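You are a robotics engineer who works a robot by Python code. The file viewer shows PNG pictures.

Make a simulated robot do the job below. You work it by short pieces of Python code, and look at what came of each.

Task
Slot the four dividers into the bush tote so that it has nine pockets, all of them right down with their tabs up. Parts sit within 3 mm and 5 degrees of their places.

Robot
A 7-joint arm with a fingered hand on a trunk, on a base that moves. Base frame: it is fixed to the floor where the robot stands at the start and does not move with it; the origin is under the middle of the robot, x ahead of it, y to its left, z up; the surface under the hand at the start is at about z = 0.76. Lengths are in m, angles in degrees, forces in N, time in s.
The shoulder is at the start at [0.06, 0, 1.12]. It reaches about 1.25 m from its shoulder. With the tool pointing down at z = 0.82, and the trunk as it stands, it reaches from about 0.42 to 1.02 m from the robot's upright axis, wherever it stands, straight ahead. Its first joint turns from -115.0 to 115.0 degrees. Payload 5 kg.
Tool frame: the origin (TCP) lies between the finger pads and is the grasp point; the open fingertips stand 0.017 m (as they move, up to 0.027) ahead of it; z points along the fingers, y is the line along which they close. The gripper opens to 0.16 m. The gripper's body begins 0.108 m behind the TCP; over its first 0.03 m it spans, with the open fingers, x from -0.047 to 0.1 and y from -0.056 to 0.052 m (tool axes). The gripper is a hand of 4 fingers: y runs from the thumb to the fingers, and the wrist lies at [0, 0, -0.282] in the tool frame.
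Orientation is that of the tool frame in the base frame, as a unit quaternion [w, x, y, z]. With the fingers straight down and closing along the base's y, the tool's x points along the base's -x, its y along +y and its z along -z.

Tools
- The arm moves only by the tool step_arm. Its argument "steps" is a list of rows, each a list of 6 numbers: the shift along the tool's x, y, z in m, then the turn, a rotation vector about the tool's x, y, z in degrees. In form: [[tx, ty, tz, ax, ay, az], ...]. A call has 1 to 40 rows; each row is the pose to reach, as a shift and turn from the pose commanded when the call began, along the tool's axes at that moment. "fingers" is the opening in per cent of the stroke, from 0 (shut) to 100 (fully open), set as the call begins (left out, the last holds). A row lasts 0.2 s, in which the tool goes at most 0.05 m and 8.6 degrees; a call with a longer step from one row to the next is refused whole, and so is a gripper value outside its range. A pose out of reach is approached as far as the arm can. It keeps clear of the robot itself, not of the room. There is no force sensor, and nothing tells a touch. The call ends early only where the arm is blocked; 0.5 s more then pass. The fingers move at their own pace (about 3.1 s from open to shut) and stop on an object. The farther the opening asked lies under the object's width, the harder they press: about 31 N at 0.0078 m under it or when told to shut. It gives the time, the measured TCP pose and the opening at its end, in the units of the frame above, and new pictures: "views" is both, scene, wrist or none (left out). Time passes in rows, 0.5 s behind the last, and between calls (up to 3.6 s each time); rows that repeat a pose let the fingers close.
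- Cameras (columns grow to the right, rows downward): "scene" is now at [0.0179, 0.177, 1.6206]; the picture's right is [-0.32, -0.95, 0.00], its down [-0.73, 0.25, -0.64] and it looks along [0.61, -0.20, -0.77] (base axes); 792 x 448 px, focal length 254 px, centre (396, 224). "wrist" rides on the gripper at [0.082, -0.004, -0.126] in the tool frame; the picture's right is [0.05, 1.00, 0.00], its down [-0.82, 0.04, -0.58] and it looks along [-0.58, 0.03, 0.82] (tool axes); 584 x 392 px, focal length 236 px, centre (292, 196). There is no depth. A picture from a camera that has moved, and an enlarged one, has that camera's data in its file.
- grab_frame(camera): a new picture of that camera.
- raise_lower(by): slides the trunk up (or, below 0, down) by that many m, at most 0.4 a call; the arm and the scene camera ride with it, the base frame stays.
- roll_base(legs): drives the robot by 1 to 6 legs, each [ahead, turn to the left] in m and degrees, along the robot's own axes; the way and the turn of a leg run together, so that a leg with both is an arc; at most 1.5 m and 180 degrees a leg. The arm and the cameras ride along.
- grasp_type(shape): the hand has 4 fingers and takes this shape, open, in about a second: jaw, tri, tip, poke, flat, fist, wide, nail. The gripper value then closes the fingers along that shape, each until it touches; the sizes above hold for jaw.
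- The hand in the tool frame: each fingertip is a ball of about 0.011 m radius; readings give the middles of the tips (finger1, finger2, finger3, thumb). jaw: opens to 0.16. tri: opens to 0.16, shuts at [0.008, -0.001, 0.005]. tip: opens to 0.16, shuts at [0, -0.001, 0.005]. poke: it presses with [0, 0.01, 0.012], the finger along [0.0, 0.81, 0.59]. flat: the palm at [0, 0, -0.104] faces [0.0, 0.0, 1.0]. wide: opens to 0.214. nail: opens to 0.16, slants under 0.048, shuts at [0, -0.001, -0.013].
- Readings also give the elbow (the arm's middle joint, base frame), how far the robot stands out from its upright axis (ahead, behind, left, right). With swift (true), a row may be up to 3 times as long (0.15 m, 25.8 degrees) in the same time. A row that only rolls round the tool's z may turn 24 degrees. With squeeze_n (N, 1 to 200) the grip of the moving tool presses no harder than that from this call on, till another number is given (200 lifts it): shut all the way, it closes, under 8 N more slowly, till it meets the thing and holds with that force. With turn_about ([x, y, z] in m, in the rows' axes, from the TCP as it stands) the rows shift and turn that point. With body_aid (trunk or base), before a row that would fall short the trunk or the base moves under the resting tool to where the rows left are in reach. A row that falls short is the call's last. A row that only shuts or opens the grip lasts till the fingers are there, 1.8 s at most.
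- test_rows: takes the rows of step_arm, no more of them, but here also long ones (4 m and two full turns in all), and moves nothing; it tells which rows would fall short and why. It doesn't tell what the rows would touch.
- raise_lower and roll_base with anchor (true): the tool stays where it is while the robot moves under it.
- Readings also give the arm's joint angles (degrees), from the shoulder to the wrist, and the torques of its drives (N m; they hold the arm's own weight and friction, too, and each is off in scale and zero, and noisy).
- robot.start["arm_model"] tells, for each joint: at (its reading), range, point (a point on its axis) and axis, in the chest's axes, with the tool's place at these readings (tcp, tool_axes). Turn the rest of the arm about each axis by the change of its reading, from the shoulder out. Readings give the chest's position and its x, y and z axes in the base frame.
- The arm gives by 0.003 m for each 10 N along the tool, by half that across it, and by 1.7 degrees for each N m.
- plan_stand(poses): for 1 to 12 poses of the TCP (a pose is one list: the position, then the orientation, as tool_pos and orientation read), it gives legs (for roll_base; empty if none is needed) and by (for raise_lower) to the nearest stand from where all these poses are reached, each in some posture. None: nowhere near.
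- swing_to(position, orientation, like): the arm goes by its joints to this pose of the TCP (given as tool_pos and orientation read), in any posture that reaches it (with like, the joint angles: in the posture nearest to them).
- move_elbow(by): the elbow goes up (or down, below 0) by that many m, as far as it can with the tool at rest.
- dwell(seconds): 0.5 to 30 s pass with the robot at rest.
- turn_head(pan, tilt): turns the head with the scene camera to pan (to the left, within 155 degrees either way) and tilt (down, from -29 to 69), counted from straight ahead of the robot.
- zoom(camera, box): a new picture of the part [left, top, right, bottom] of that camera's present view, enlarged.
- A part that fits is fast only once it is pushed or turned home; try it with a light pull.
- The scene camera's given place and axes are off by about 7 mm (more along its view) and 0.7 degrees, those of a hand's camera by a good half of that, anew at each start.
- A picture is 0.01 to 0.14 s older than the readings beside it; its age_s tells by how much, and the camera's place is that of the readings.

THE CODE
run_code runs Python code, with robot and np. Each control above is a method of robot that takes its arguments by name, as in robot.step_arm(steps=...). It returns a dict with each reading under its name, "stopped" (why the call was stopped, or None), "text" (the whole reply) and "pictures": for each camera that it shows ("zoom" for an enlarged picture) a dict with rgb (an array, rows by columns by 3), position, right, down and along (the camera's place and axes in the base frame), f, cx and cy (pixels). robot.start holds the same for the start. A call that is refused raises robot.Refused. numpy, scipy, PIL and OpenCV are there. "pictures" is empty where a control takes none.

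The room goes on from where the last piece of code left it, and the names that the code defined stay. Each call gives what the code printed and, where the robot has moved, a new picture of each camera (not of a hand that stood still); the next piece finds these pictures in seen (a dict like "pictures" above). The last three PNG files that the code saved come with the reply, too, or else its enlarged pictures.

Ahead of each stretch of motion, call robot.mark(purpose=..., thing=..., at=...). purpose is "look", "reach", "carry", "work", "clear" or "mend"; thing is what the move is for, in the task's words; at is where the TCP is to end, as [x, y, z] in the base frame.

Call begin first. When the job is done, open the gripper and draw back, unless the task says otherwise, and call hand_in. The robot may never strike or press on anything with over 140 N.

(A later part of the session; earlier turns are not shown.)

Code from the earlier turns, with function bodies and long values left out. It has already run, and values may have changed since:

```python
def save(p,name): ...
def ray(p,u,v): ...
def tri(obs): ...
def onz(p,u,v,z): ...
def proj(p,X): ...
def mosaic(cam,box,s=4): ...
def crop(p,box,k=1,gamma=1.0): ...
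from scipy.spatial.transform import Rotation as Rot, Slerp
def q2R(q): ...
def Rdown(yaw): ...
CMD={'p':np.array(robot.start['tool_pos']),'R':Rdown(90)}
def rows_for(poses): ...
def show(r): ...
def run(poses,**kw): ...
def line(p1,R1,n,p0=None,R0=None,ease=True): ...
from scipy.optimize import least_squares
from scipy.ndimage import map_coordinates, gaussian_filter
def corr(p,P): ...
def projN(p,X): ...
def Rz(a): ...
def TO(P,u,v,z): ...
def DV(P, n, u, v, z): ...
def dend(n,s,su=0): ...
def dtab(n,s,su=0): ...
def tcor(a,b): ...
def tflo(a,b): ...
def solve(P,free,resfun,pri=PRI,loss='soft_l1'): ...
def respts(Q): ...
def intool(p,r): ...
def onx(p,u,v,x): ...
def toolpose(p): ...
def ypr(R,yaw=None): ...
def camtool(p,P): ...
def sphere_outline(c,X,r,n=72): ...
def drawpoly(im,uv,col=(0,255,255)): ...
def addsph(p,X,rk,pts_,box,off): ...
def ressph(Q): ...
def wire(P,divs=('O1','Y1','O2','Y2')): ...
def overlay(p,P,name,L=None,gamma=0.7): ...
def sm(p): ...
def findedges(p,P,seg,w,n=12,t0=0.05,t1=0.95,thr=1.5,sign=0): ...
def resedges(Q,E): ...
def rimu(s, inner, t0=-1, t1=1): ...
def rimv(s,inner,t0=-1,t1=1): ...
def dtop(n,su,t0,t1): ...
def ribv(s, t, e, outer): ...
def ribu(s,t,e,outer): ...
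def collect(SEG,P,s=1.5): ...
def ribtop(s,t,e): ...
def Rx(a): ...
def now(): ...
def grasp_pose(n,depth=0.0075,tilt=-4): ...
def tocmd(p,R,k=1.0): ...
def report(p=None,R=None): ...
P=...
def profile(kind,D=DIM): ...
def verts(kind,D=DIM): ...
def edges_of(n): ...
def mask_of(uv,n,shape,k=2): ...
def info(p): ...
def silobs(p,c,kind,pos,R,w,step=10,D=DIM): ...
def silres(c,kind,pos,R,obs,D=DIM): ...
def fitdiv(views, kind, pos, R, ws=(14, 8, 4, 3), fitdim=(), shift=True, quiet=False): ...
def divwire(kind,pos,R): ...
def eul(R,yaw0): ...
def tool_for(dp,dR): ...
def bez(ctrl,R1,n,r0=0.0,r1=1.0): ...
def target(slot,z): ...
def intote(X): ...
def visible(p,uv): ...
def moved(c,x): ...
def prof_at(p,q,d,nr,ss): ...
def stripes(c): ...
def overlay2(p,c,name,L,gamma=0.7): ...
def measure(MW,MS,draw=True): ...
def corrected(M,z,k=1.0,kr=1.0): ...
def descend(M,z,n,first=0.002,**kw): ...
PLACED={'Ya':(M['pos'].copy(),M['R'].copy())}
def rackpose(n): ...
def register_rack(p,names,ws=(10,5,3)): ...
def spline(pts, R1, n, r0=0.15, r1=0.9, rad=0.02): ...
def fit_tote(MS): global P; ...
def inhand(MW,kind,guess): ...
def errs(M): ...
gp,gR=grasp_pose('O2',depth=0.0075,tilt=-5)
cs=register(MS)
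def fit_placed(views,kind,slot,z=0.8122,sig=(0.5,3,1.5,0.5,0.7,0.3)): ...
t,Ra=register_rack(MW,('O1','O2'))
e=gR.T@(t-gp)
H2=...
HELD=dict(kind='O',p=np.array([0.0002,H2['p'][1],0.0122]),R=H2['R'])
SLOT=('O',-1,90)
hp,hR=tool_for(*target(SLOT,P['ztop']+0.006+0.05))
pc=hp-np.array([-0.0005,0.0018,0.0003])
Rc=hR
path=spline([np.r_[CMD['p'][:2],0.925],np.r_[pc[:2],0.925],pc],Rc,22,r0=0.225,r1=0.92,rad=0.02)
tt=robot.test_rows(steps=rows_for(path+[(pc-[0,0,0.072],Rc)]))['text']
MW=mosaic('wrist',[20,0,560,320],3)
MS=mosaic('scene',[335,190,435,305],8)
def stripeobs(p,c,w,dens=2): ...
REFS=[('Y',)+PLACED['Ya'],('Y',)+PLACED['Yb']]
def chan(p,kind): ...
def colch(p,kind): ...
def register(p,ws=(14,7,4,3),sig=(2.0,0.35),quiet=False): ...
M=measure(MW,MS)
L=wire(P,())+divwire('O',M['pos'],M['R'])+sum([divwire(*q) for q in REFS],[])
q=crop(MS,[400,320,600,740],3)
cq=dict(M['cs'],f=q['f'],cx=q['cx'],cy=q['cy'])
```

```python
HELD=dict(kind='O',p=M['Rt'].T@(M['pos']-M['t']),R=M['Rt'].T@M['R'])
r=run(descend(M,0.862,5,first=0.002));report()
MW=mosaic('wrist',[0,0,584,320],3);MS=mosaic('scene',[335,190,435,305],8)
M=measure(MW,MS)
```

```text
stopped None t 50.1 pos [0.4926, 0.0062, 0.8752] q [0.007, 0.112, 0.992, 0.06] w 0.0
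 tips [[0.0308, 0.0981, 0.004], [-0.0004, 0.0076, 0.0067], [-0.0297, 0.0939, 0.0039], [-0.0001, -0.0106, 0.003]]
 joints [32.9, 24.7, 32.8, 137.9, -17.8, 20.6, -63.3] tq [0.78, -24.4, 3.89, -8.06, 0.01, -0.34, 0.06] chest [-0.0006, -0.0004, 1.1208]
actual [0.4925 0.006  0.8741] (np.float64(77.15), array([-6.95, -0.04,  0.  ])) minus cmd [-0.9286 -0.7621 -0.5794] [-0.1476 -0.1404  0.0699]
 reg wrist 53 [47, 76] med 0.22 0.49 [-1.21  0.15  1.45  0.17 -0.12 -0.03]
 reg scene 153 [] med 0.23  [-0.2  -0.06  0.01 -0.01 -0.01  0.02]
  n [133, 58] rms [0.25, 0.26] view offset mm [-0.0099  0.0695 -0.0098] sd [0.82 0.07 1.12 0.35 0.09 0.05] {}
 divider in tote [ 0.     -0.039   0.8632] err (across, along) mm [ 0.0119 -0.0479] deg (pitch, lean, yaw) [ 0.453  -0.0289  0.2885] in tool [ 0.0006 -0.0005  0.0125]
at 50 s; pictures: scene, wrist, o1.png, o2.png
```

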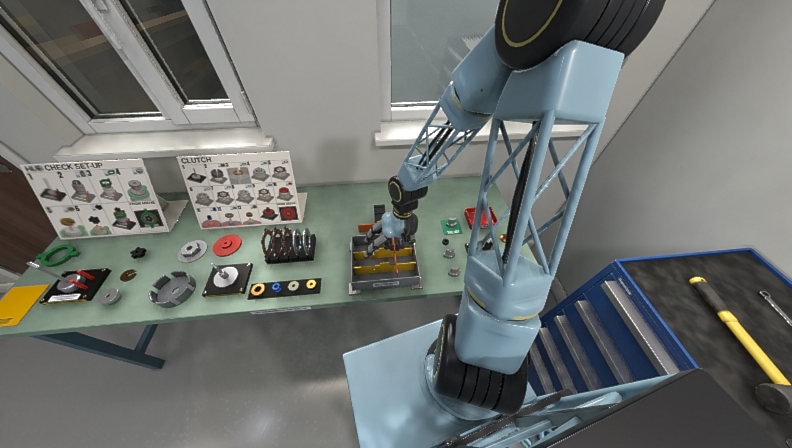

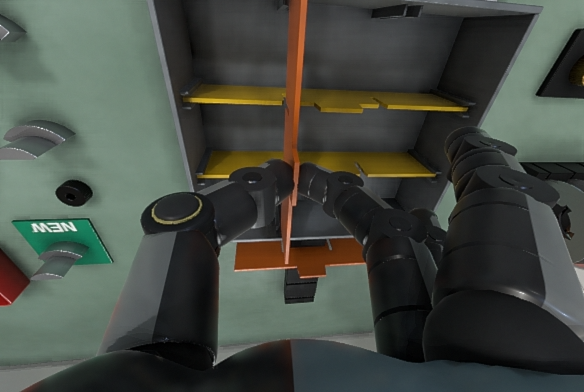

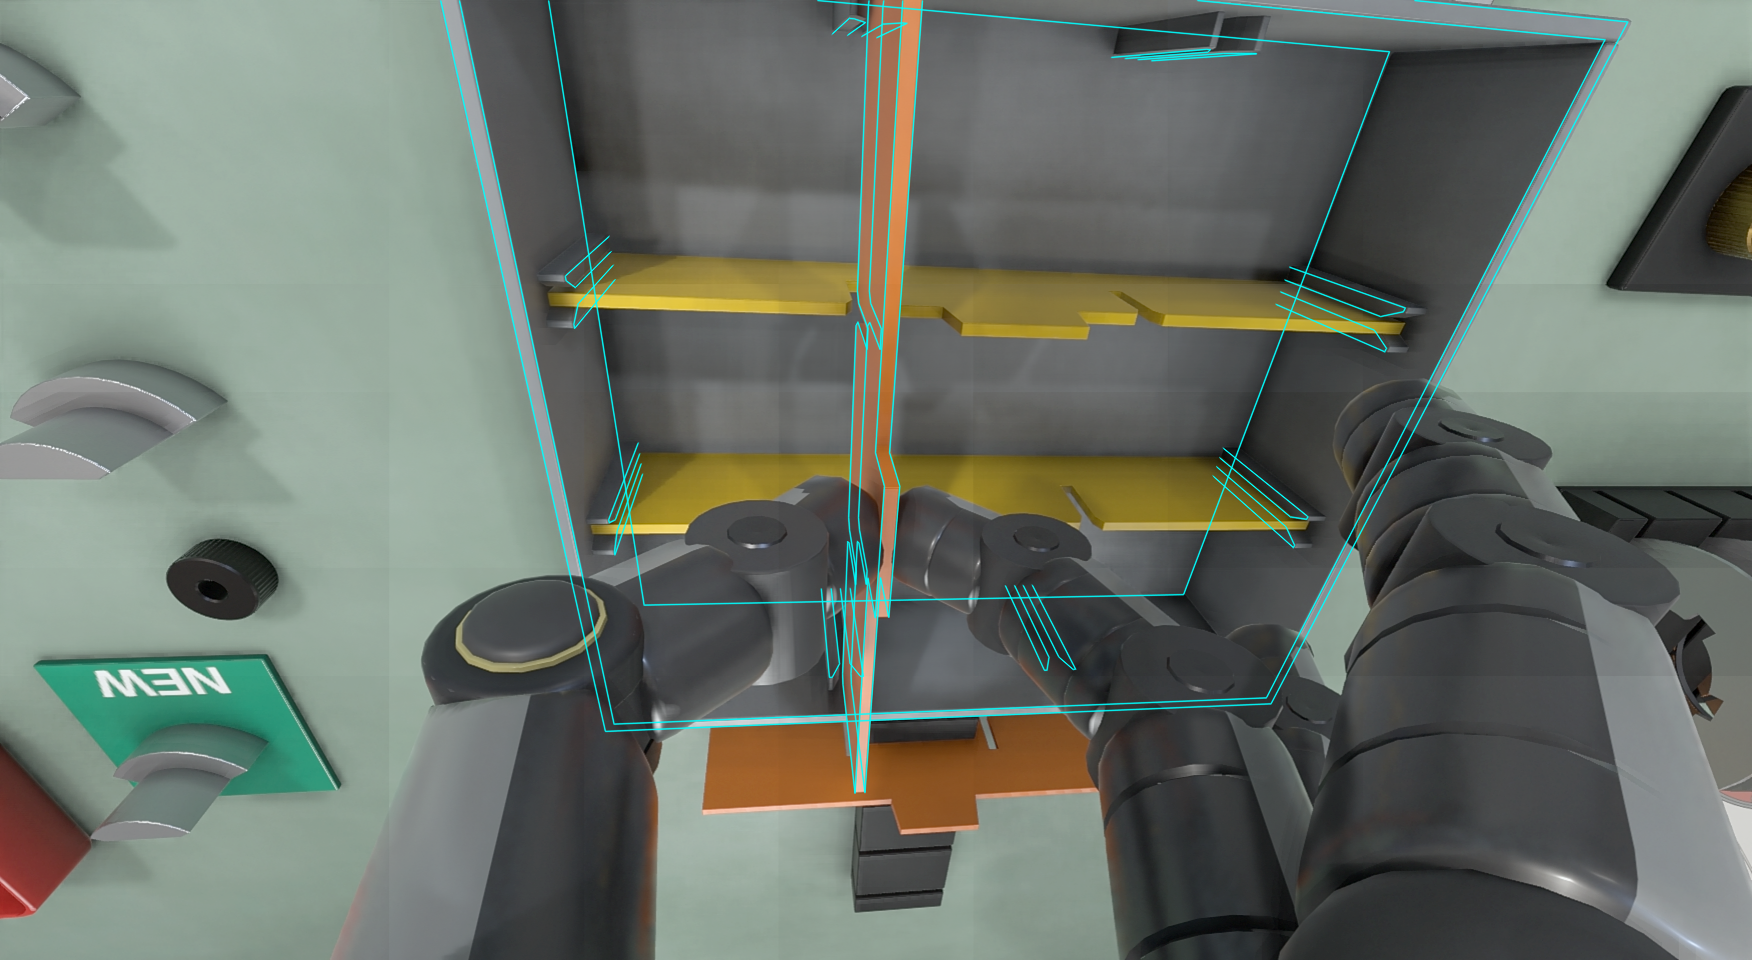

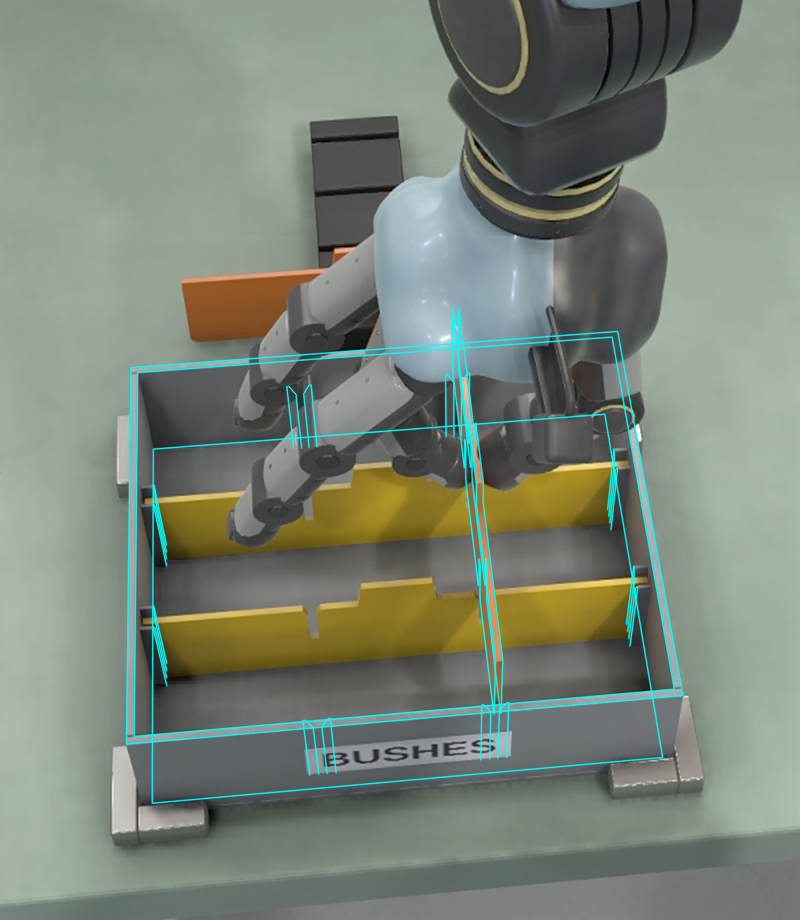

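```python
p2,R2=corrected(M,0.829,k=0.7,kr=0.5)
r=run(line(p2,R2,7));report()
MW=mosaic('wrist',[0,0,584,320],3);MS=mosaic('scene',[335,190,435,305],8)
M=measure(MW,MS)
e,a=errs(M)
if abs(e[0])<1.2 and abs(e[1])<1.8 and np.abs(a).max()<1.0 and abs(M['pos'][2]-0.829)<0.0025:
    p2,R2=corrected(M,0.8116,k=0.5,kr=0.4)
    r=run(line(p2,R2,4));report()
    MW=mosaic('wrist',[0,0,584,320],3);MS=mosaic('scene',[335,190,435,305],8)
    M=measure(MW,MS)
```

```text
stopped None t 51.9 pos [0.4936, 0.0059, 0.8405] q [0.007, 0.112, 0.992, 0.061] w 0.0
 tips [[0.0308, 0.0981, 0.004], [-0.0004, 0.0076, 0.0067], [-0.0297, 0.0939, 0.0039], [-0.0001, -0.0106, 0.003]]
 joints [28.3, 28.7, 27.5, 137.9, -21.3, 16.1, -60.6] tq [1.32, -27.13, 3.64, -9.0, -0.26, -1.14, -0.01] chest [-0.0007, -0.0003, 1.1208]
actual [0.4927 0.0058 0.8417] (np.float64(77.27), array([-6.98, -0.15,  0.01])) minus cmd [-0.6077 -1.0163  1.2843] [-0.189   0.0065 -0.1614]
 reg wrist 28 [36, 79] med 0.16 0.56 [-1.28  0.33 -2.29 -0.1  -0.02 -0.25]
 reg scene 146 [] med 0.23  [-0.88 -0.01 -0.    0.02 -0.01 -0.02]
  n [137, 51] rms [0.26, 0.51] view offset mm [0.1248 0.7568 0.0009] sd [0.88 0.06 1.14 0.32 0.1  0.05] {}
 divider in tote [-0.0001 -0.0401  0.8275] err (across, along) mm [-1.0362  0.0863] deg (pitch, lean, yaw) [0.2438 0.1859 0.0388] in tool [ 0.0009 -0.0005  0.012 ]
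stopped None t 52.9 pos [0.4935, 0.0051, 0.8257] q [0.008, 0.112, 0.992, 0.061] w 0.0
 tips [[0.0308, 0.0981, 0.004], [-0.0004, 0.0076, 0.0067], [-0.0297, 0.0939, 0.0039], [-0.0001, -0.0106, 0.003]]
 joints [26.1, 30.4, 25.0, 138.0, -22.7, 13.9, -59.5] tq [-0.04, -25.0, 3.33, -4.84, -0.02, -0.28, -0.11] chest [-0.0008, -0.0004, 1.1209]
actual [0.4932 0.0059 0.8248] (np.float64(77.1), array([-7.08, -0.15,  0.01])) minus cmd [-0.2893 -1.4385  0.2047] [-0.2131  0.0835  0.0015]
 reg wrist 21 [37, 89] med 0.09 0.34 [-2.05  0.88  1.02 -0.1   0.04 -0.1 ]
 reg scene 147 [] med 0.22  [-0.96  0.06  0.    0.02 -0.02 -0.02]
  n [111, 30] rms [0.23, 0.53] view offset mm [-0.1563 -3.2884  0.0063] sd [1.18 0.14 2.04 0.49 0.17 0.08] {}
 divider in tote [ 0.0056 -0.0373  0.8017] err (across, along) mm [ 1.7486 -5.6354] deg (pitch, lean, yaw) [-1.3547  1.3431 -0.294 ] in tool [-0.0054  0.0001  0.0242]
at 53 s; pictures: scene, wrist, o1.png, o2.png
```

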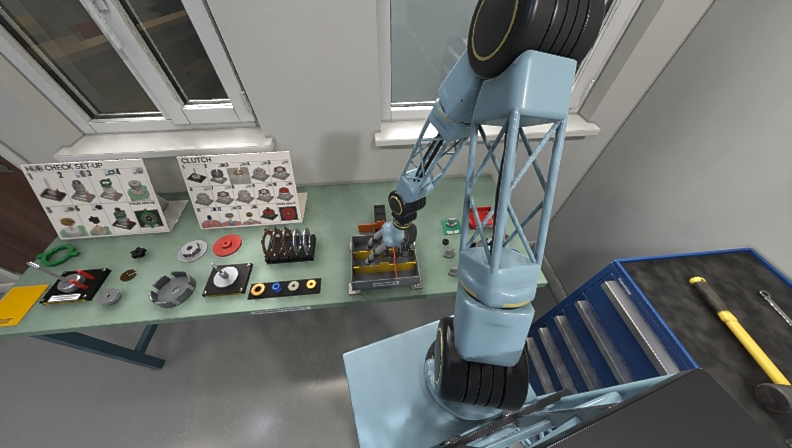

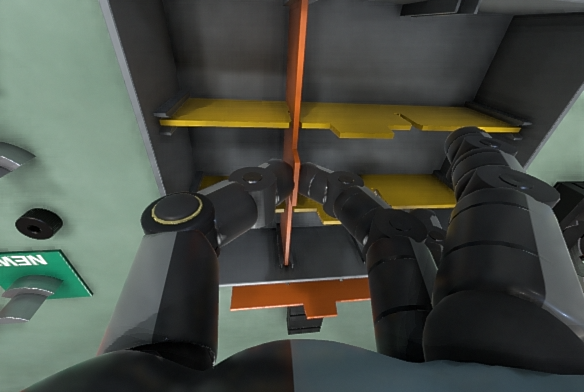

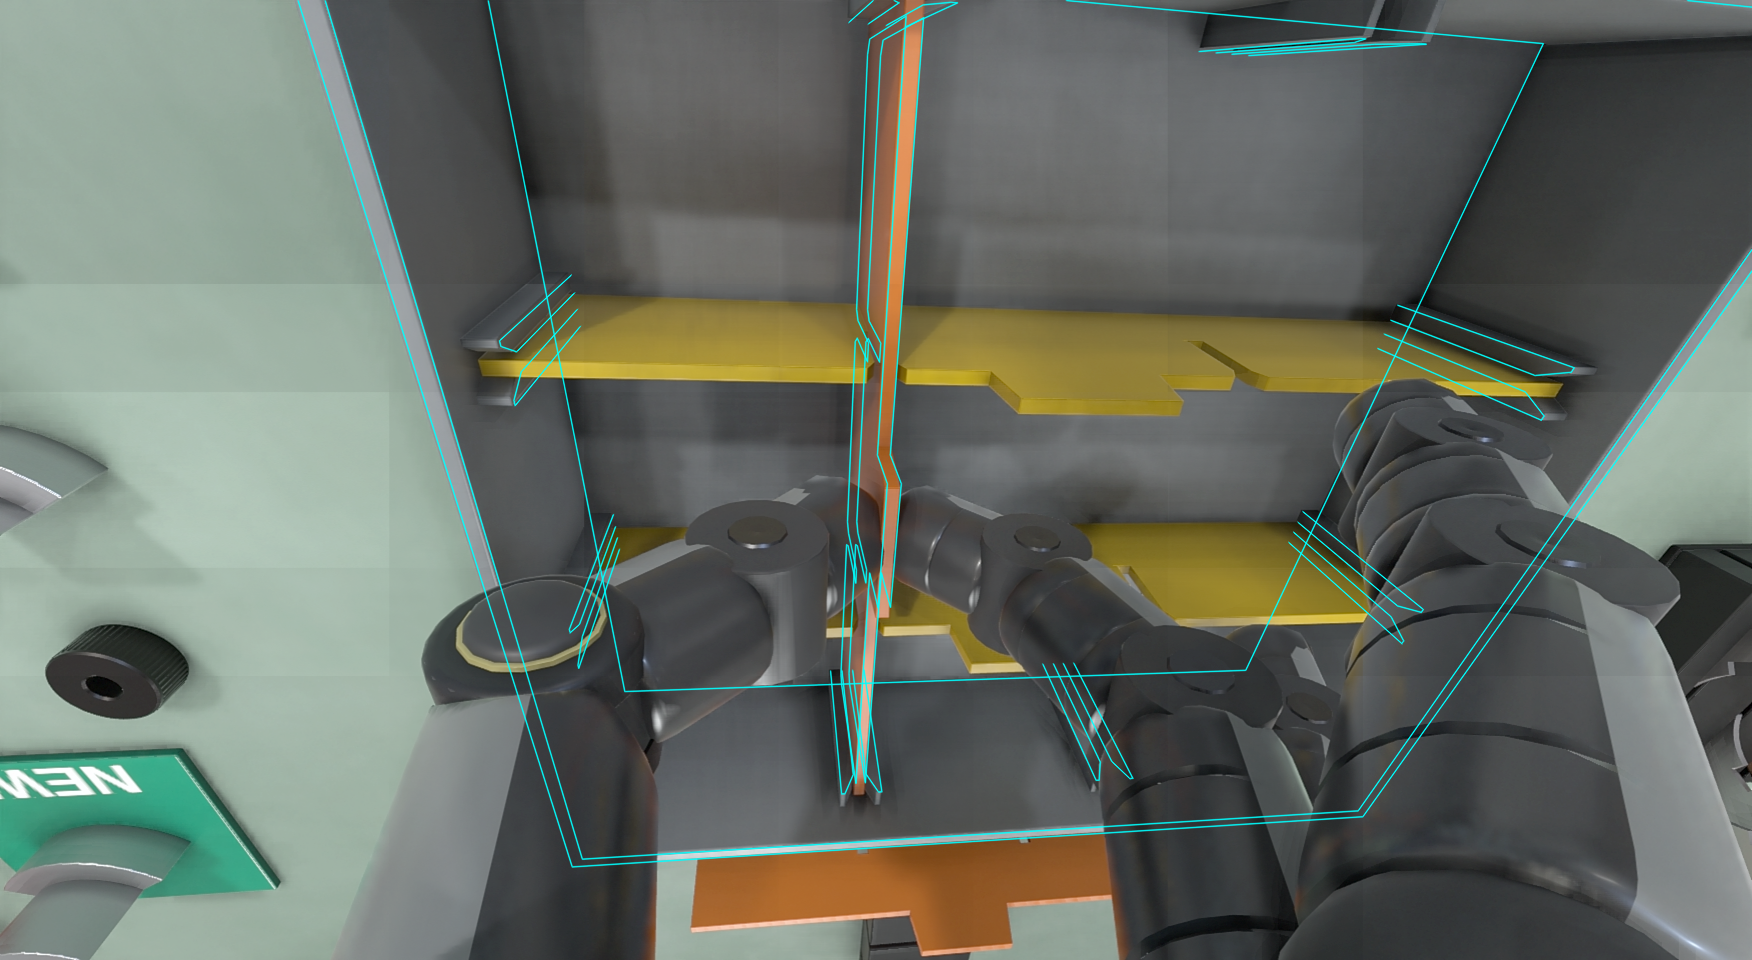

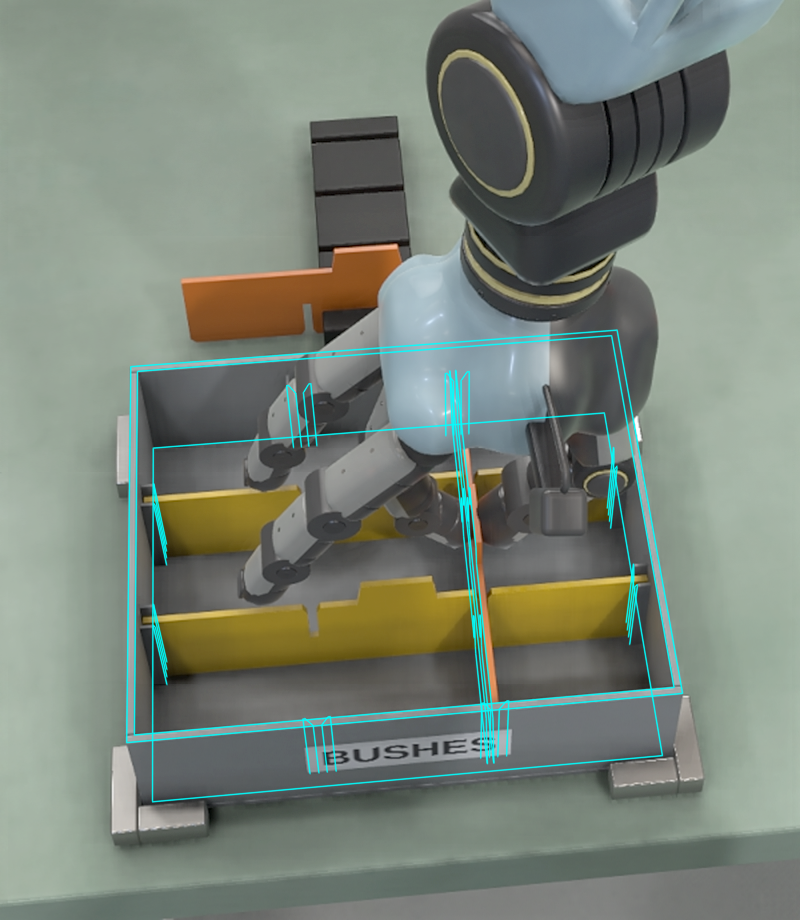

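```python
hp_=np.array([0.0007,-0.0005,0.0123])
print('divider by hand pose',intote(M['t']+M['Rt']@hp_))
assert abs((M['t']+M['Rt']@hp_)[2]-0.8125)<0.002
OFF1=M['t']-CMD['p'];print(OFF1)
robot.mark(purpose='clear',thing='first orange divider',at=[float(v) for v in CMD['p']+[0,0,0.04]])
r=run([(CMD['p'],CMD['R'])],fingers=9)
assert r['width']>0.01
gp,gR=grasp_pose('O1',depth=0.0075,tilt=-5);pre=gp+[0,0,0.025]
robot.mark(purpose='reach',thing='second orange divider',at=[float(v) for v in gp])
pc=pre-np.array([0.0003,-0.0003,0.0]);Rc=gR@Rot.from_rotvec([-0.2,0.2,0.0],degrees=True).as_matrix()
path=spline([np.r_[CMD['p'][:2],0.885],np.r_[pc[:2],0.885],pc],Rc,20,r0=0.13,r1=0.93,rad=0.025)
print(np.array([np.r_[p,ypr(R)[0]] for p,R in path]))
r=run(path);report(pre,gR)
MW=mosaic('wrist',[0,0,430,300],3)
t,Ra=register_rack(MW,('O1',));print('err mm',gR.T@(t-pre)*1000,Rot.from_matrix(gR.T@Ra).as_rotvec(degrees=True))
MS=mosaic('scene',[335,190,435,305],8);fit_tote(MS);cs=register(MS)
PLACED['Ya']=fit_placed([(MS,cs)],'Y',('Y',1));PLACED['Yb']=fit_placed([(MS,cs)],'Y',('Y',-1));PLACED['Oa']=fit_placed([(MS,cs)],'O',('O',-1,90),sig=(0.7,1,1,0.3,0.5,0.3))
save(MS,'o2.png')
```

```text
divider by hand pose [-0.0005 -0.0393  0.8135]
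[-0.0024 -0.0009  0.0012]
stopped None t 54.4 pos [0.4924, 0.0061, 0.8253] q [0.008, 0.112, 0.992, 0.06] w 0.0148
 tips [[0.0301, 0.1177, -0.0089], [-0.0001, 0.0184, 0.0053], [-0.0298, 0.1231, -0.0132], [-0.0002, -0.0193, 0.0038]]
 joints [25.9, 30.4, 24.8, 138.0, -22.8, 13.8, -59.5] tq [1.65, -26.49, 4.17, -5.09, -0.06, -0.21, -0.01] chest [-0.0006, -0.0004, 1.1208]
[[  0.4935   0.0073   0.8288  77.1   ]
 [  0.4935   0.0073   0.8353  77.1   ]
 [  0.4935   0.0073   0.844   77.1   ]
 [  0.4935   0.0073   0.8546  77.1   ]
 [  0.4948   0.0073   0.8665  71.49  ]
 [  0.5037   0.0074   0.8761  65.03  ]
 [  0.5172   0.0076   0.8813  58.05  ]
 [  0.5323   0.0078   0.8839  50.7   ]
 [  0.548    0.008    0.8849  43.09  ]
 [  0.5641   0.0083   0.885   35.36  ]
 [  0.5802   0.0085   0.885   27.64  ]
 [  0.596    0.0087   0.885   20.04  ]
 [  0.6112   0.0089   0.8847  12.7   ]
 [  0.6257   0.0091   0.8833   5.74  ]
 [  0.6388   0.0093   0.8807  -0.72  ]
 [  0.65     0.0094   0.8761  -6.53  ]
 [  0.6576   0.0095   0.869  -11.59  ]
 [  0.6601   0.0096   0.8608 -13.06  ]
 [  0.6601   0.0096   0.8542 -13.06  ]
 [  0.6601   0.0096   0.85   -13.06  ]]
stopped None t 58.9 pos [0.6616, 0.009, 0.8505] q [0.032, 0.782, 0.622, 0.03] w 0.0141
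 tips [[0.0292, 0.1237, -0.0156], [-0.0001, 0.0184, 0.0053], [-0.0305, 0.125, -0.0154], [-0.0002, -0.0193, 0.0038]]
 joints [-2.6, 33.8, -1.7, 116.9, 0.1, 24.3, 14.2] tq [1.03, -33.85, 0.08, -9.8, -0.04, -0.49, -0.07] chest [-0.0007, -0.0003, 1.1208]
actual [0.6614 0.0084 0.8504] (np.float64(-13.08), array([-5.15,  0.32, -0.01])) minus cmd [ 1.2823 -1.2016  0.4339] [0.0471 0.1164 0.0171]
  error in tool axes mm [-0.6563  1.194  -0.3311] deg [-0.1528  0.3164  0.0168]
 reg rack {'O1': 136} 0.27 [ 0.97  0.95 -0.16  0.12  0.73 -0.05]
err mm [ 0.3672  0.2285 -0.1374] [0.5818 0.2624 0.0618]
 tote moved [ 0.81 -0.12  0.07]
 reg scene 194 [] med 0.24  [-0.22 -0.21  0.12  0.02 -0.01 -0.  ]
  ('Y', 1) [100] across, along, up mm / deg [-0.09 -0.53  0.67  0.04  0.32  0.13] med 0.25
  ('Y', -1) [105] across, along, up mm / deg [-0.11 -0.53  1.03  0.02  0.26 -0.02] med 0.25
  ('O', -1, 90) [66] across, along, up mm / deg [-0.65 -0.    0.07 -0.    2.75  0.04] med 0.69
at 59 s; pictures: scene, wrist, o1.png, o2.png
```

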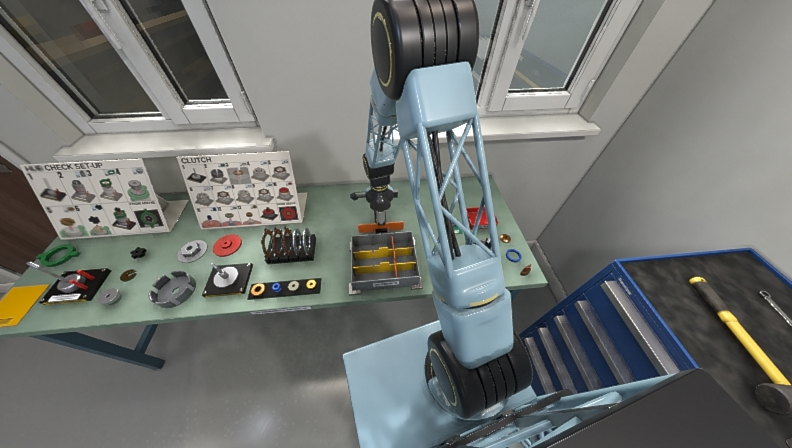

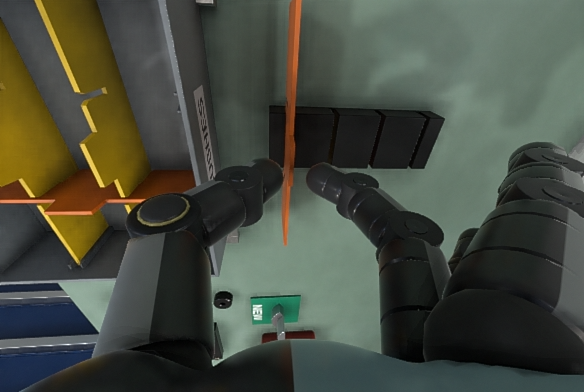

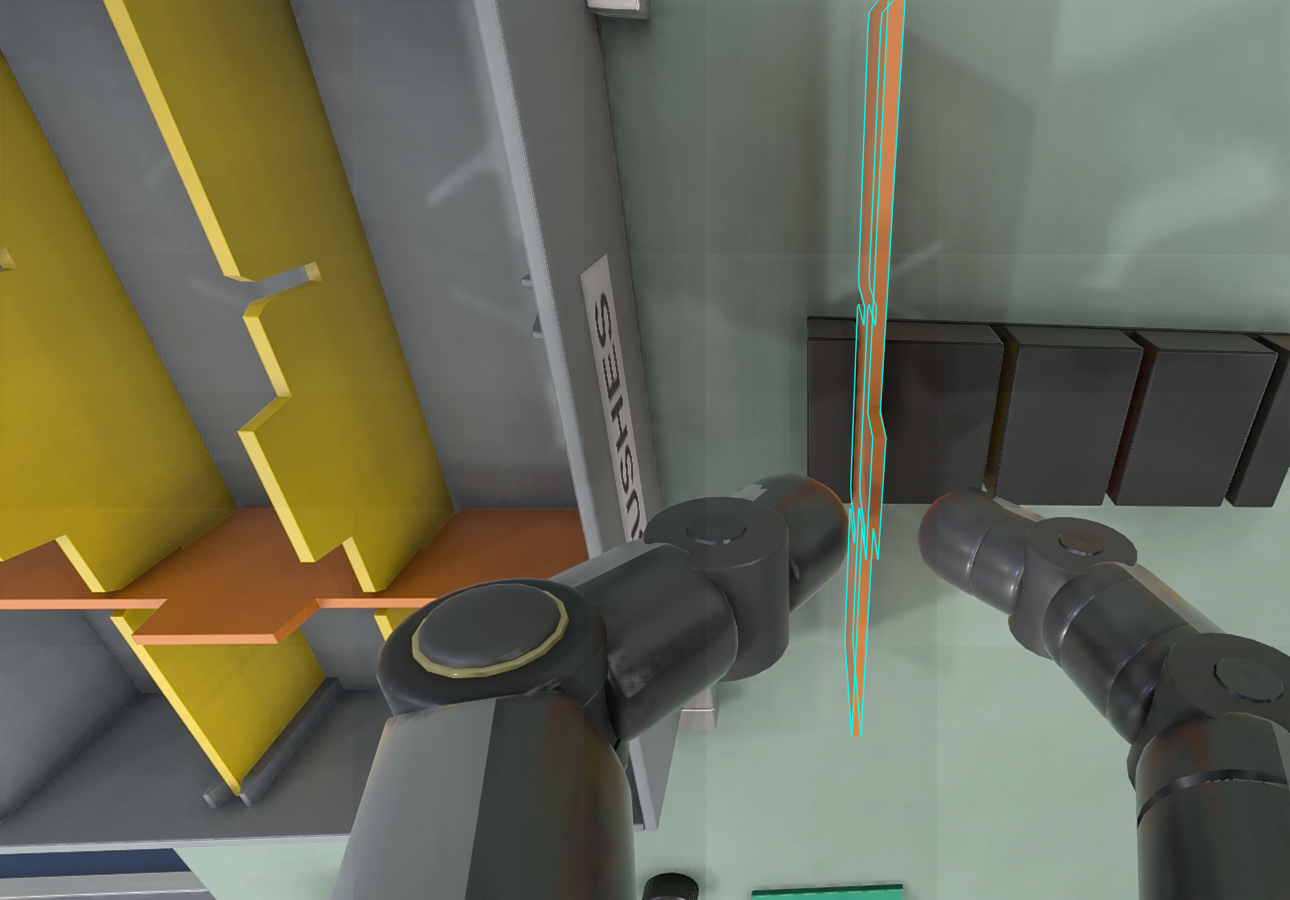

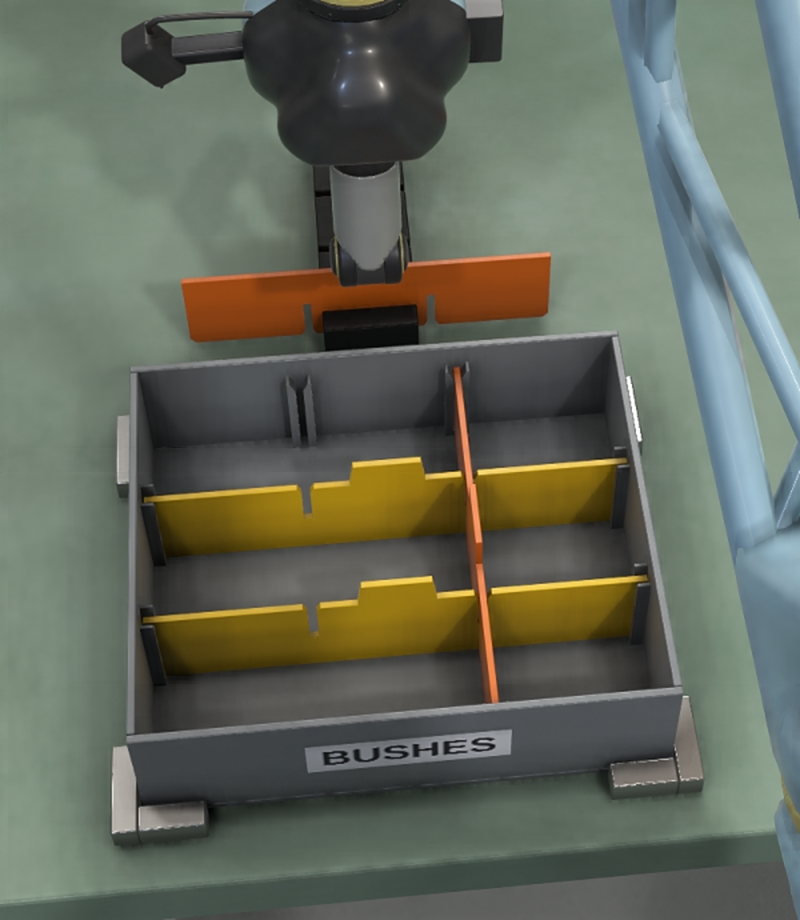

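```python
REFS=[('Y',)+PLACED['Ya'],('Y',)+PLACED['Yb']]
pc=CMD['p']+(gp-t)*np.array([0.8,0.8,1])
r=run(line(pc,CMD['R'],4))
MW=mosaic('wrist',[130,0,430,300],3)
t,Ra=register_rack(MW,('O1',));e=gR.T@(t-gp);print('err mm',e*1000,Rot.from_matrix(gR.T@Ra).as_rotvec(degrees=True))
if abs(e[1])<0.0017 and abs(e[0])<0.003 and abs(e[2])<0.002:
    r=run([(CMD['p'],CMD['R'])],fingers=0)
    MW=mosaic('wrist',[130,0,430,300],3);MS=mosaic('scene',[335,190,435,305],8)
    H2=inhand(MW,'O',HELD)
    p_,R_=rackpose('O1');print('from rack',Ra.T@(p_-t))
    overlay2(MW,camtool(MW,P),'o1.png',divwire('O',H2['p'],H2['R']))
```

```text
stopped None t 60.1 pos [0.6601, 0.0087, 0.8274] q [0.032, 0.782, 0.622, 0.03] w 0.0141
 tips [[0.0292, 0.1237, -0.0156], [-0.0001, 0.0184, 0.0053], [-0.0305, 0.125, -0.0154], [-0.0002, -0.0193, 0.0038]]
 joints [-2.6, 36.1, -1.6, 117.1, 0.2, 21.8, 14.2] tq [1.4, -33.57, 0.38, -8.53, -0.07, -0.6, -0.04] chest [-0.0006, -0.0003, 1.1208]
 reg rack {'O1': 139} 0.26 [ 0.45  0.47 -0.3   0.1   0.67  0.02]
err mm [-0.6841 -1.2628 -0.7527] [0.5431 0.1825 0.0206]
stopped None t 61.2 pos [0.6601, 0.0088, 0.8271] q [0.032, 0.782, 0.622, 0.03] w 0.0
 tips [[0.0303, 0.1208, -0.0118], [-0.0006, 0.0084, 0.006], [-0.0299, 0.1219, -0.0113], [0.0001, -0.0109, 0.0038]]
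 joints [-2.6, 36.1, -1.6, 117.2, 0.2, 21.7, 14.2] tq [0.68, -34.34, 0.38, -9.69, 0.03, -0.33, -0.13] chest [-0.0005, -0.0003, 1.1208]
  n [133] rms [0.24] view offset mm [0. 0. 0.] sd [1.3  0.09 1.78 0.5  0.13 0.06] {}
 in hand [0.001  0.0003 0.0118] [ 0.0583 -2.677   0.0606]
from rack [0.0006 0.0009 0.0134]
at 61 s; pictures: scene, wrist, o1.png
```

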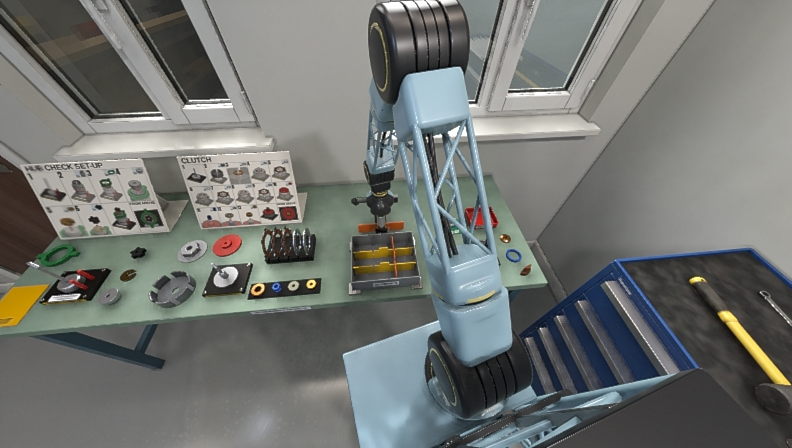

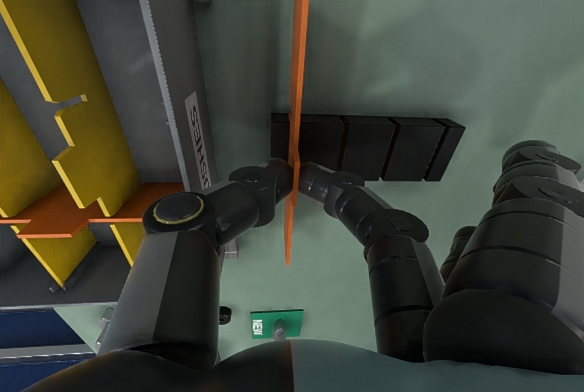

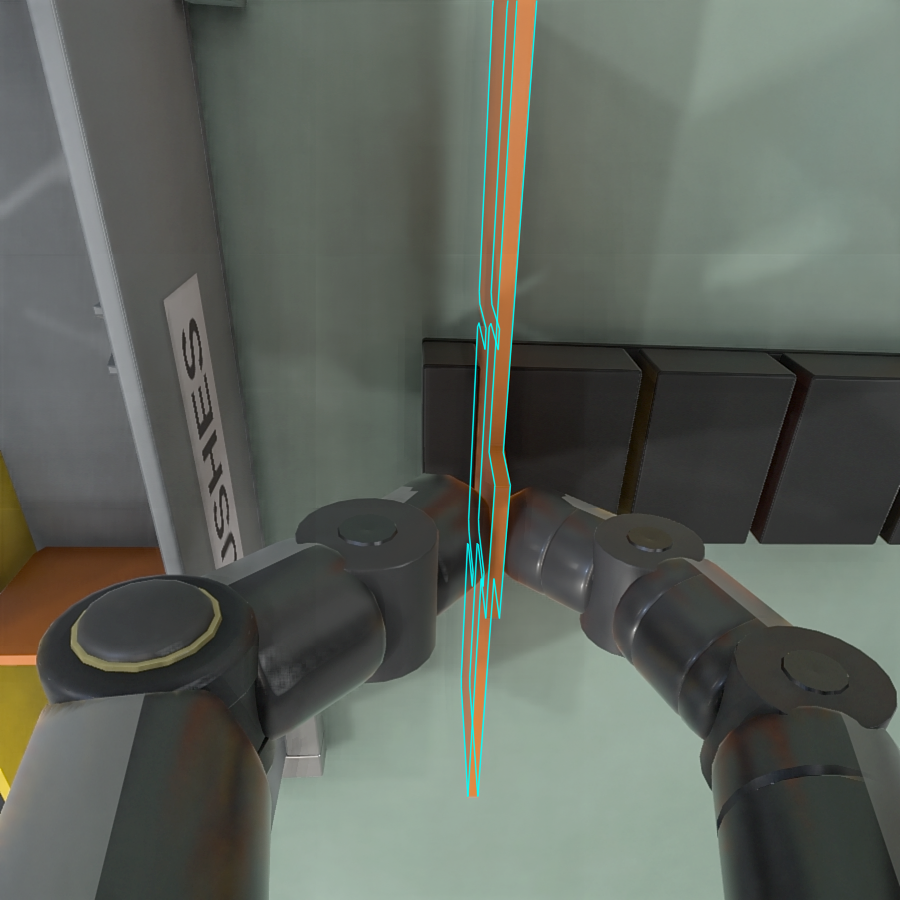

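```python
HELD=dict(kind='O',p=np.array([0.001,H2['p'][1],0.012]),R=H2['R']@Rot.from_euler('y',0.5,degrees=True).as_matrix())
SLOT=('O',1,-90)
hp,hR=tool_for(*target(SLOT,P['ztop']+0.007+0.05));print(hp,ypr(hR))
robot.mark(purpose='carry',thing='second orange divider',at=[float(v) for v in hp-[0,0,0.072]])
pc=hp-np.array([-0.001,0.0008,0.0005]);Rc=hR
path=spline([np.r_[CMD['p'][:2],0.927],np.r_[pc[:2],0.927],pc],Rc,23,r0=0.28,r1=0.94,rad=0.02)
print(np.array([np.r_[p,ypr(R)[0]] for p,R in path]))
tt=robot.test_rows(steps=rows_for(path+[(pc-[0,0,0.072],Rc)]))['text'];print(tt)
assert 'every row is in reach' in tt
r=run(path);report(hp,hR)
MW=mosaic('wrist',[0,0,584,320],3);MS=mosaic('scene',[335,190,435,305],8)
M=measure(MW,MS)
```

```text
[0.509  0.0851 0.8969] (np.float64(-103.11), array([-5.  , -0.05,  0.  ]))
[[   0.6599    0.0093    0.829   -13.06  ]
 [   0.6599    0.0093    0.8353  -13.06  ]
 [   0.6599    0.0093    0.8436  -13.06  ]
 [   0.6599    0.0093    0.8537  -13.06  ]
 [   0.6599    0.0093    0.8652  -13.06  ]
 [   0.6599    0.0093    0.8781  -13.06  ]
 [   0.6599    0.0093    0.8922  -13.06  ]
 [   0.6599    0.0093    0.9072  -15.25  ]
 [   0.6527    0.0129    0.9198  -22.95  ]
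 [   0.6391    0.0197    0.925   -30.9   ]
 [   0.6244    0.0271    0.9268  -39.01  ]
 [   0.6095    0.0345    0.927   -47.16  ]
 [   0.5947    0.0419    0.927   -55.26  ]
 [   0.5802    0.0492    0.927   -63.21  ]
 [   0.5662    0.0562    0.927   -70.91  ]
 [   0.5528    0.0629    0.927   -78.25  ]
 [   0.5403    0.0692    0.9264  -85.15  ]
 [   0.5288    0.0749    0.9245  -91.48  ]
 [   0.519     0.0798    0.9209  -97.16  ]
 [   0.5121    0.0833    0.9147 -102.08  ]
 [   0.51      0.0843    0.9069 -103.11  ]
 [   0.51      0.0843    0.9005 -103.11  ]
 [   0.51      0.0843    0.8964 -103.11  ]]
every row is in reach
fingertips at the last pose, as now bent (base frame): [[0.513, -0.04, 0.848], [0.508, 0.074, 0.82], [0.454, -0.027, 0.848], [0.513, 0.094, 0.821]]
stopped None t 66.1 pos [0.5096, 0.0833, 0.8991] q [0.042, 0.993, -0.113, -0.005] w 0.0
 tips [[0.0297, 0.097, 0.004], [-0.0006, 0.0084, 0.006], [-0.0297, 0.0963, 0.0041], [0.0, -0.0098, 0.0031]]
 joints [-37.6, 23.5, -27.8, 131.9, 12.7, 29.8, 103.4] tq [0.86, -25.69, -2.62, -8.72, -0.2, -0.12, -0.12] chest [-0.0006, -0.0003, 1.1208]
actual [0.5094 0.0842 0.8981] (np.float64(-102.88), array([-4.93, -0.08,  0.  ])) minus cmd [-0.6344 -0.0939  1.7621] [ 0.0683 -0.0077 -0.2306]
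  error in tool axes mm [ 0.5578  0.8947 -1.1891] deg [ 0.0683 -0.0077 -0.2306]
 reg wrist 82 [64, 46] med 0.27 0.53 [ 2.18  1.48  0.72  0.    0.39 -0.07]
 reg scene 102 [] med 0.22  [-0.16 -0.01  0.58  0.    0.01 -0.  ]
  n [146, 163] rms [0.25, 0.41] view offset mm [-0.0918  0.1904 -0.01  ] sd [0.4  0.06 0.53 0.26 0.06 0.04] {}
 divider in tote [0.     0.0397 0.8867] err (across, along) mm [-0.6282  0.0179] deg (pitch, lean, yaw) [-0.8406  1.6752  0.041 ] in tool [-0.0004  0.0006  0.0128]
at 66 s; pictures: scene, wrist, o1.png, o2.png
```

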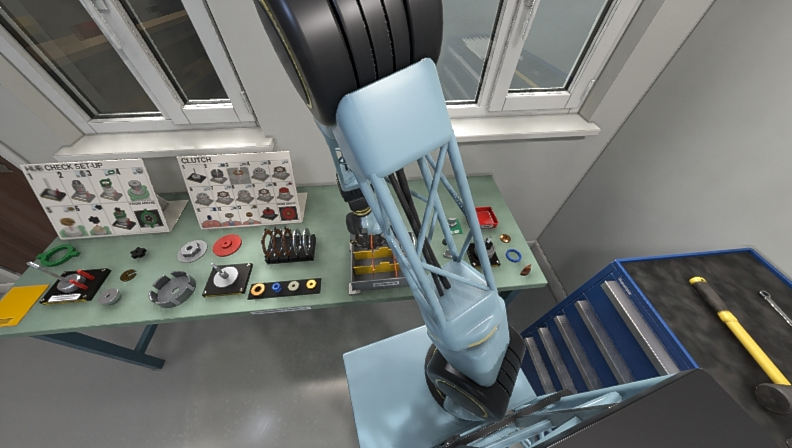

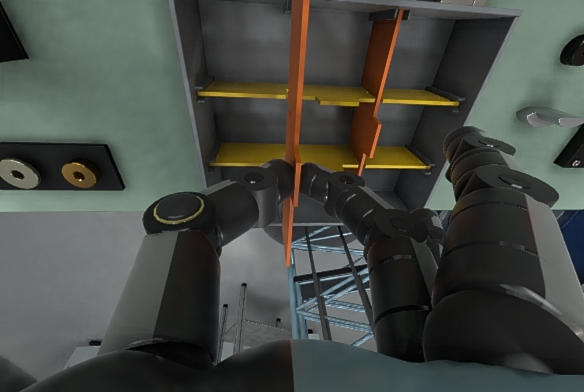

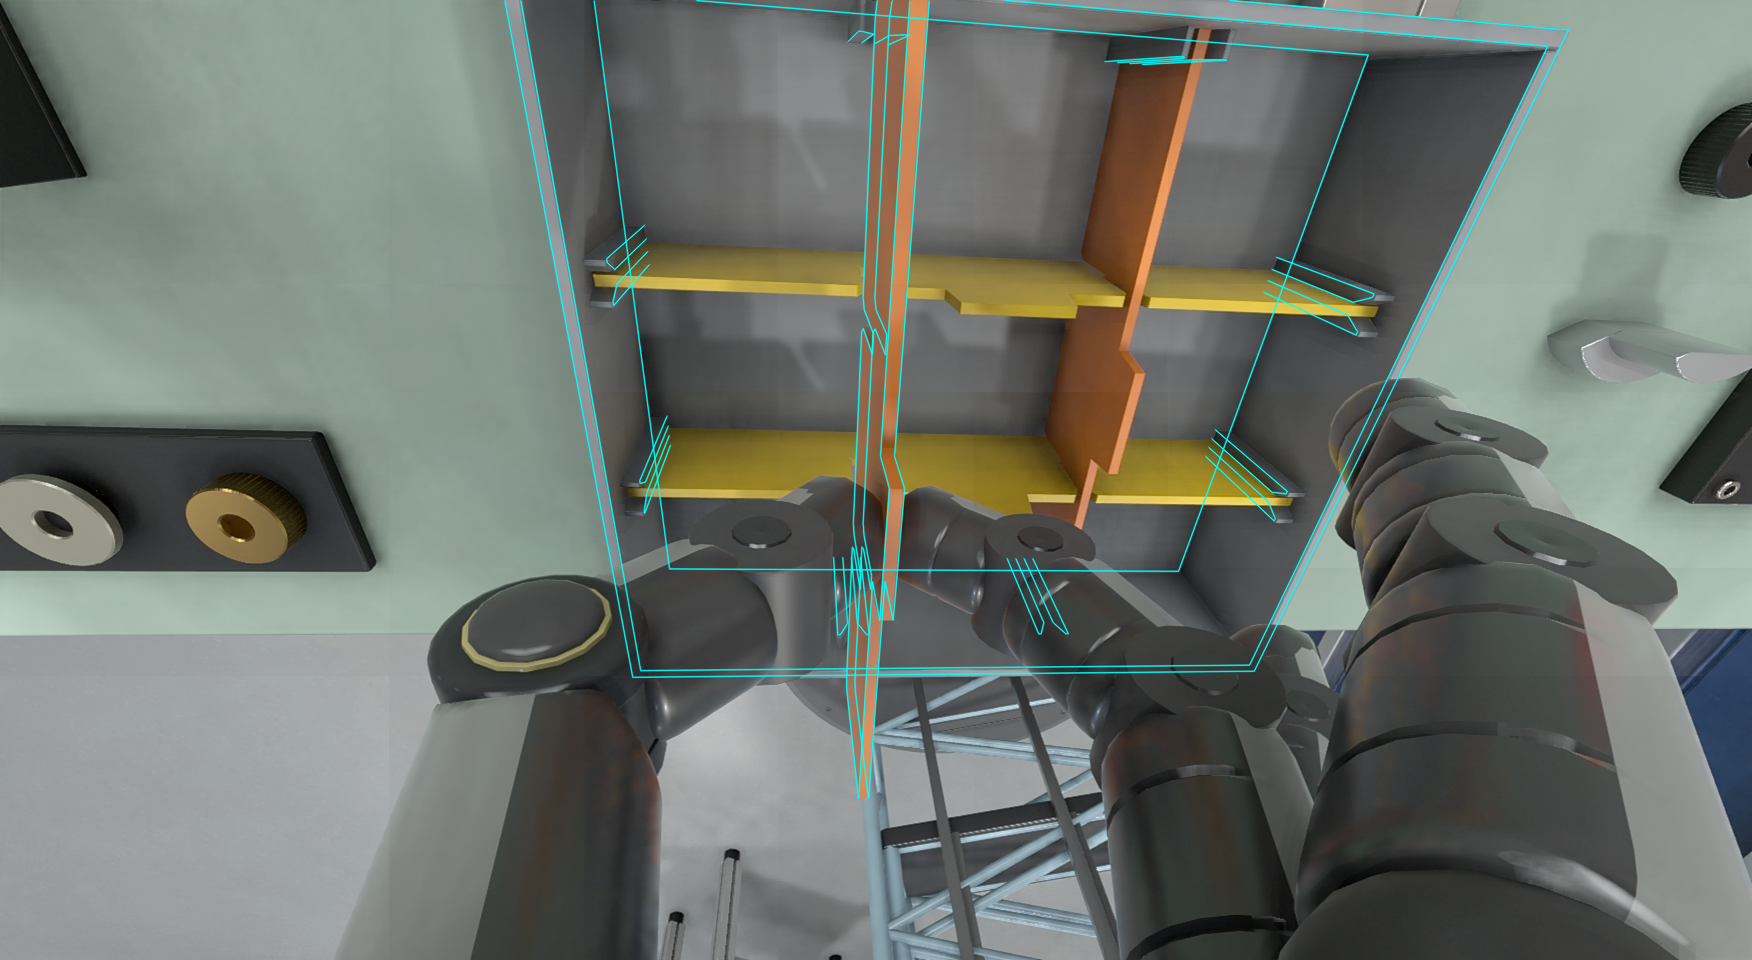

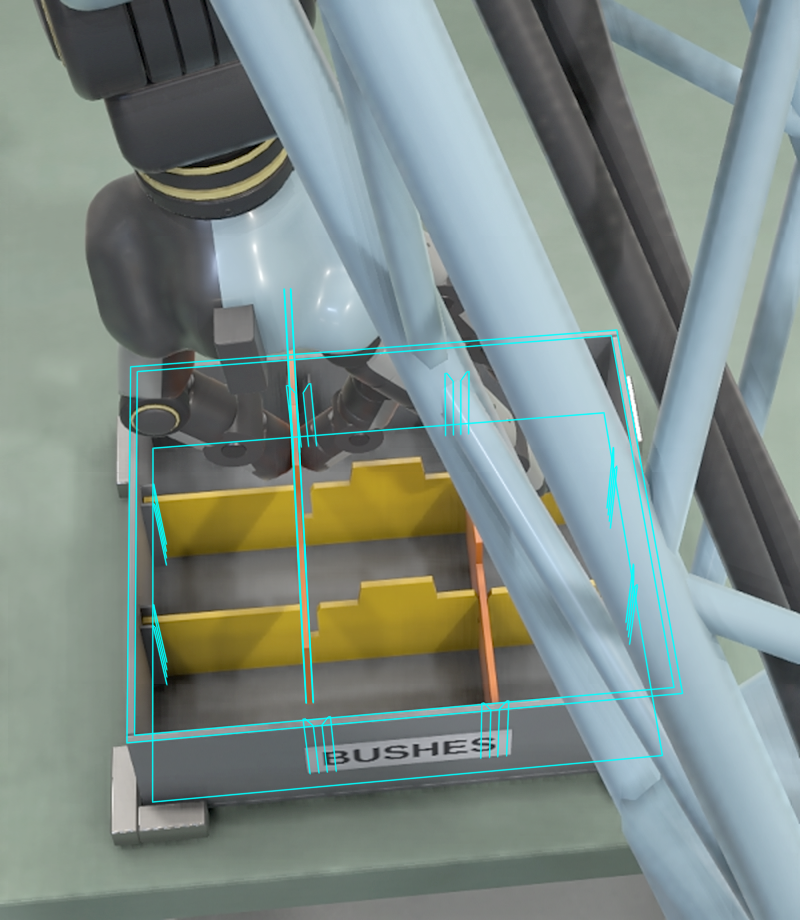

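```python
HELD=dict(kind='O',p=M['Rt'].T@(M['pos']-M['t']),R=M['Rt'].T@M['R'])
r=run(descend(M,0.862,5,first=0.003,kr=0.9));report()
MW=mosaic('wrist',[0,0,584,320],3);MS=mosaic('scene',[335,190,435,305],8)
M=measure(MW,MS)
print('by hand pose',intote(M['t']+M['Rt']@HELD['p']))
```

```text
stopped None t 67.6 pos [0.5072, 0.0837, 0.8736] q [0.057, 0.992, -0.112, 0.001] w 0.0
 tips [[0.0297, 0.097, 0.004], [-0.0006, 0.0084, 0.006], [-0.0297, 0.0963, 0.0041], [0.0, -0.0098, 0.0031]]
 joints [-38.5, 26.5, -27.5, 132.6, 12.9, 26.3, 104.5] tq [3.31, -25.31, -5.67, -12.89, -0.39, -2.63, -0.02] chest [-0.0001, 0.0, 1.1201]
actual [0.5067 0.0845 0.8736] (np.float64(-103.02), array([-6.49,  0.75, -0.04])) minus cmd [-3.1054  0.4755  1.9441] [ 0.0174  0.0649 -0.2075]
 reg wrist 55 [71, 42] med 0.25 0.46 [-3.36  4.34 -0.94 -0.7  -0.71  0.1 ]
 reg scene 45 [] med 0.26  [ 0.29 -0.25 -4.47 -0.03 -0.07  0.06]
  n [137, 58] rms [0.24, 0.47] view offset mm [ 0.0304  0.1375 -0.0103] sd [0.7  0.09 1.02 0.29 0.09 0.05] {}
 divider in tote [-0.0053  0.039   0.8588] err (across, along) mm [ 0.0627 -5.2781] deg (pitch, lean, yaw) [ 9.5318 -0.0849  0.2224] in tool [-0.0002  0.0008  0.013 ]
by hand pose [-0.0055  0.0392  0.8591]
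at 68 s; pictures: scene, wrist, o1.png, o2.png
```

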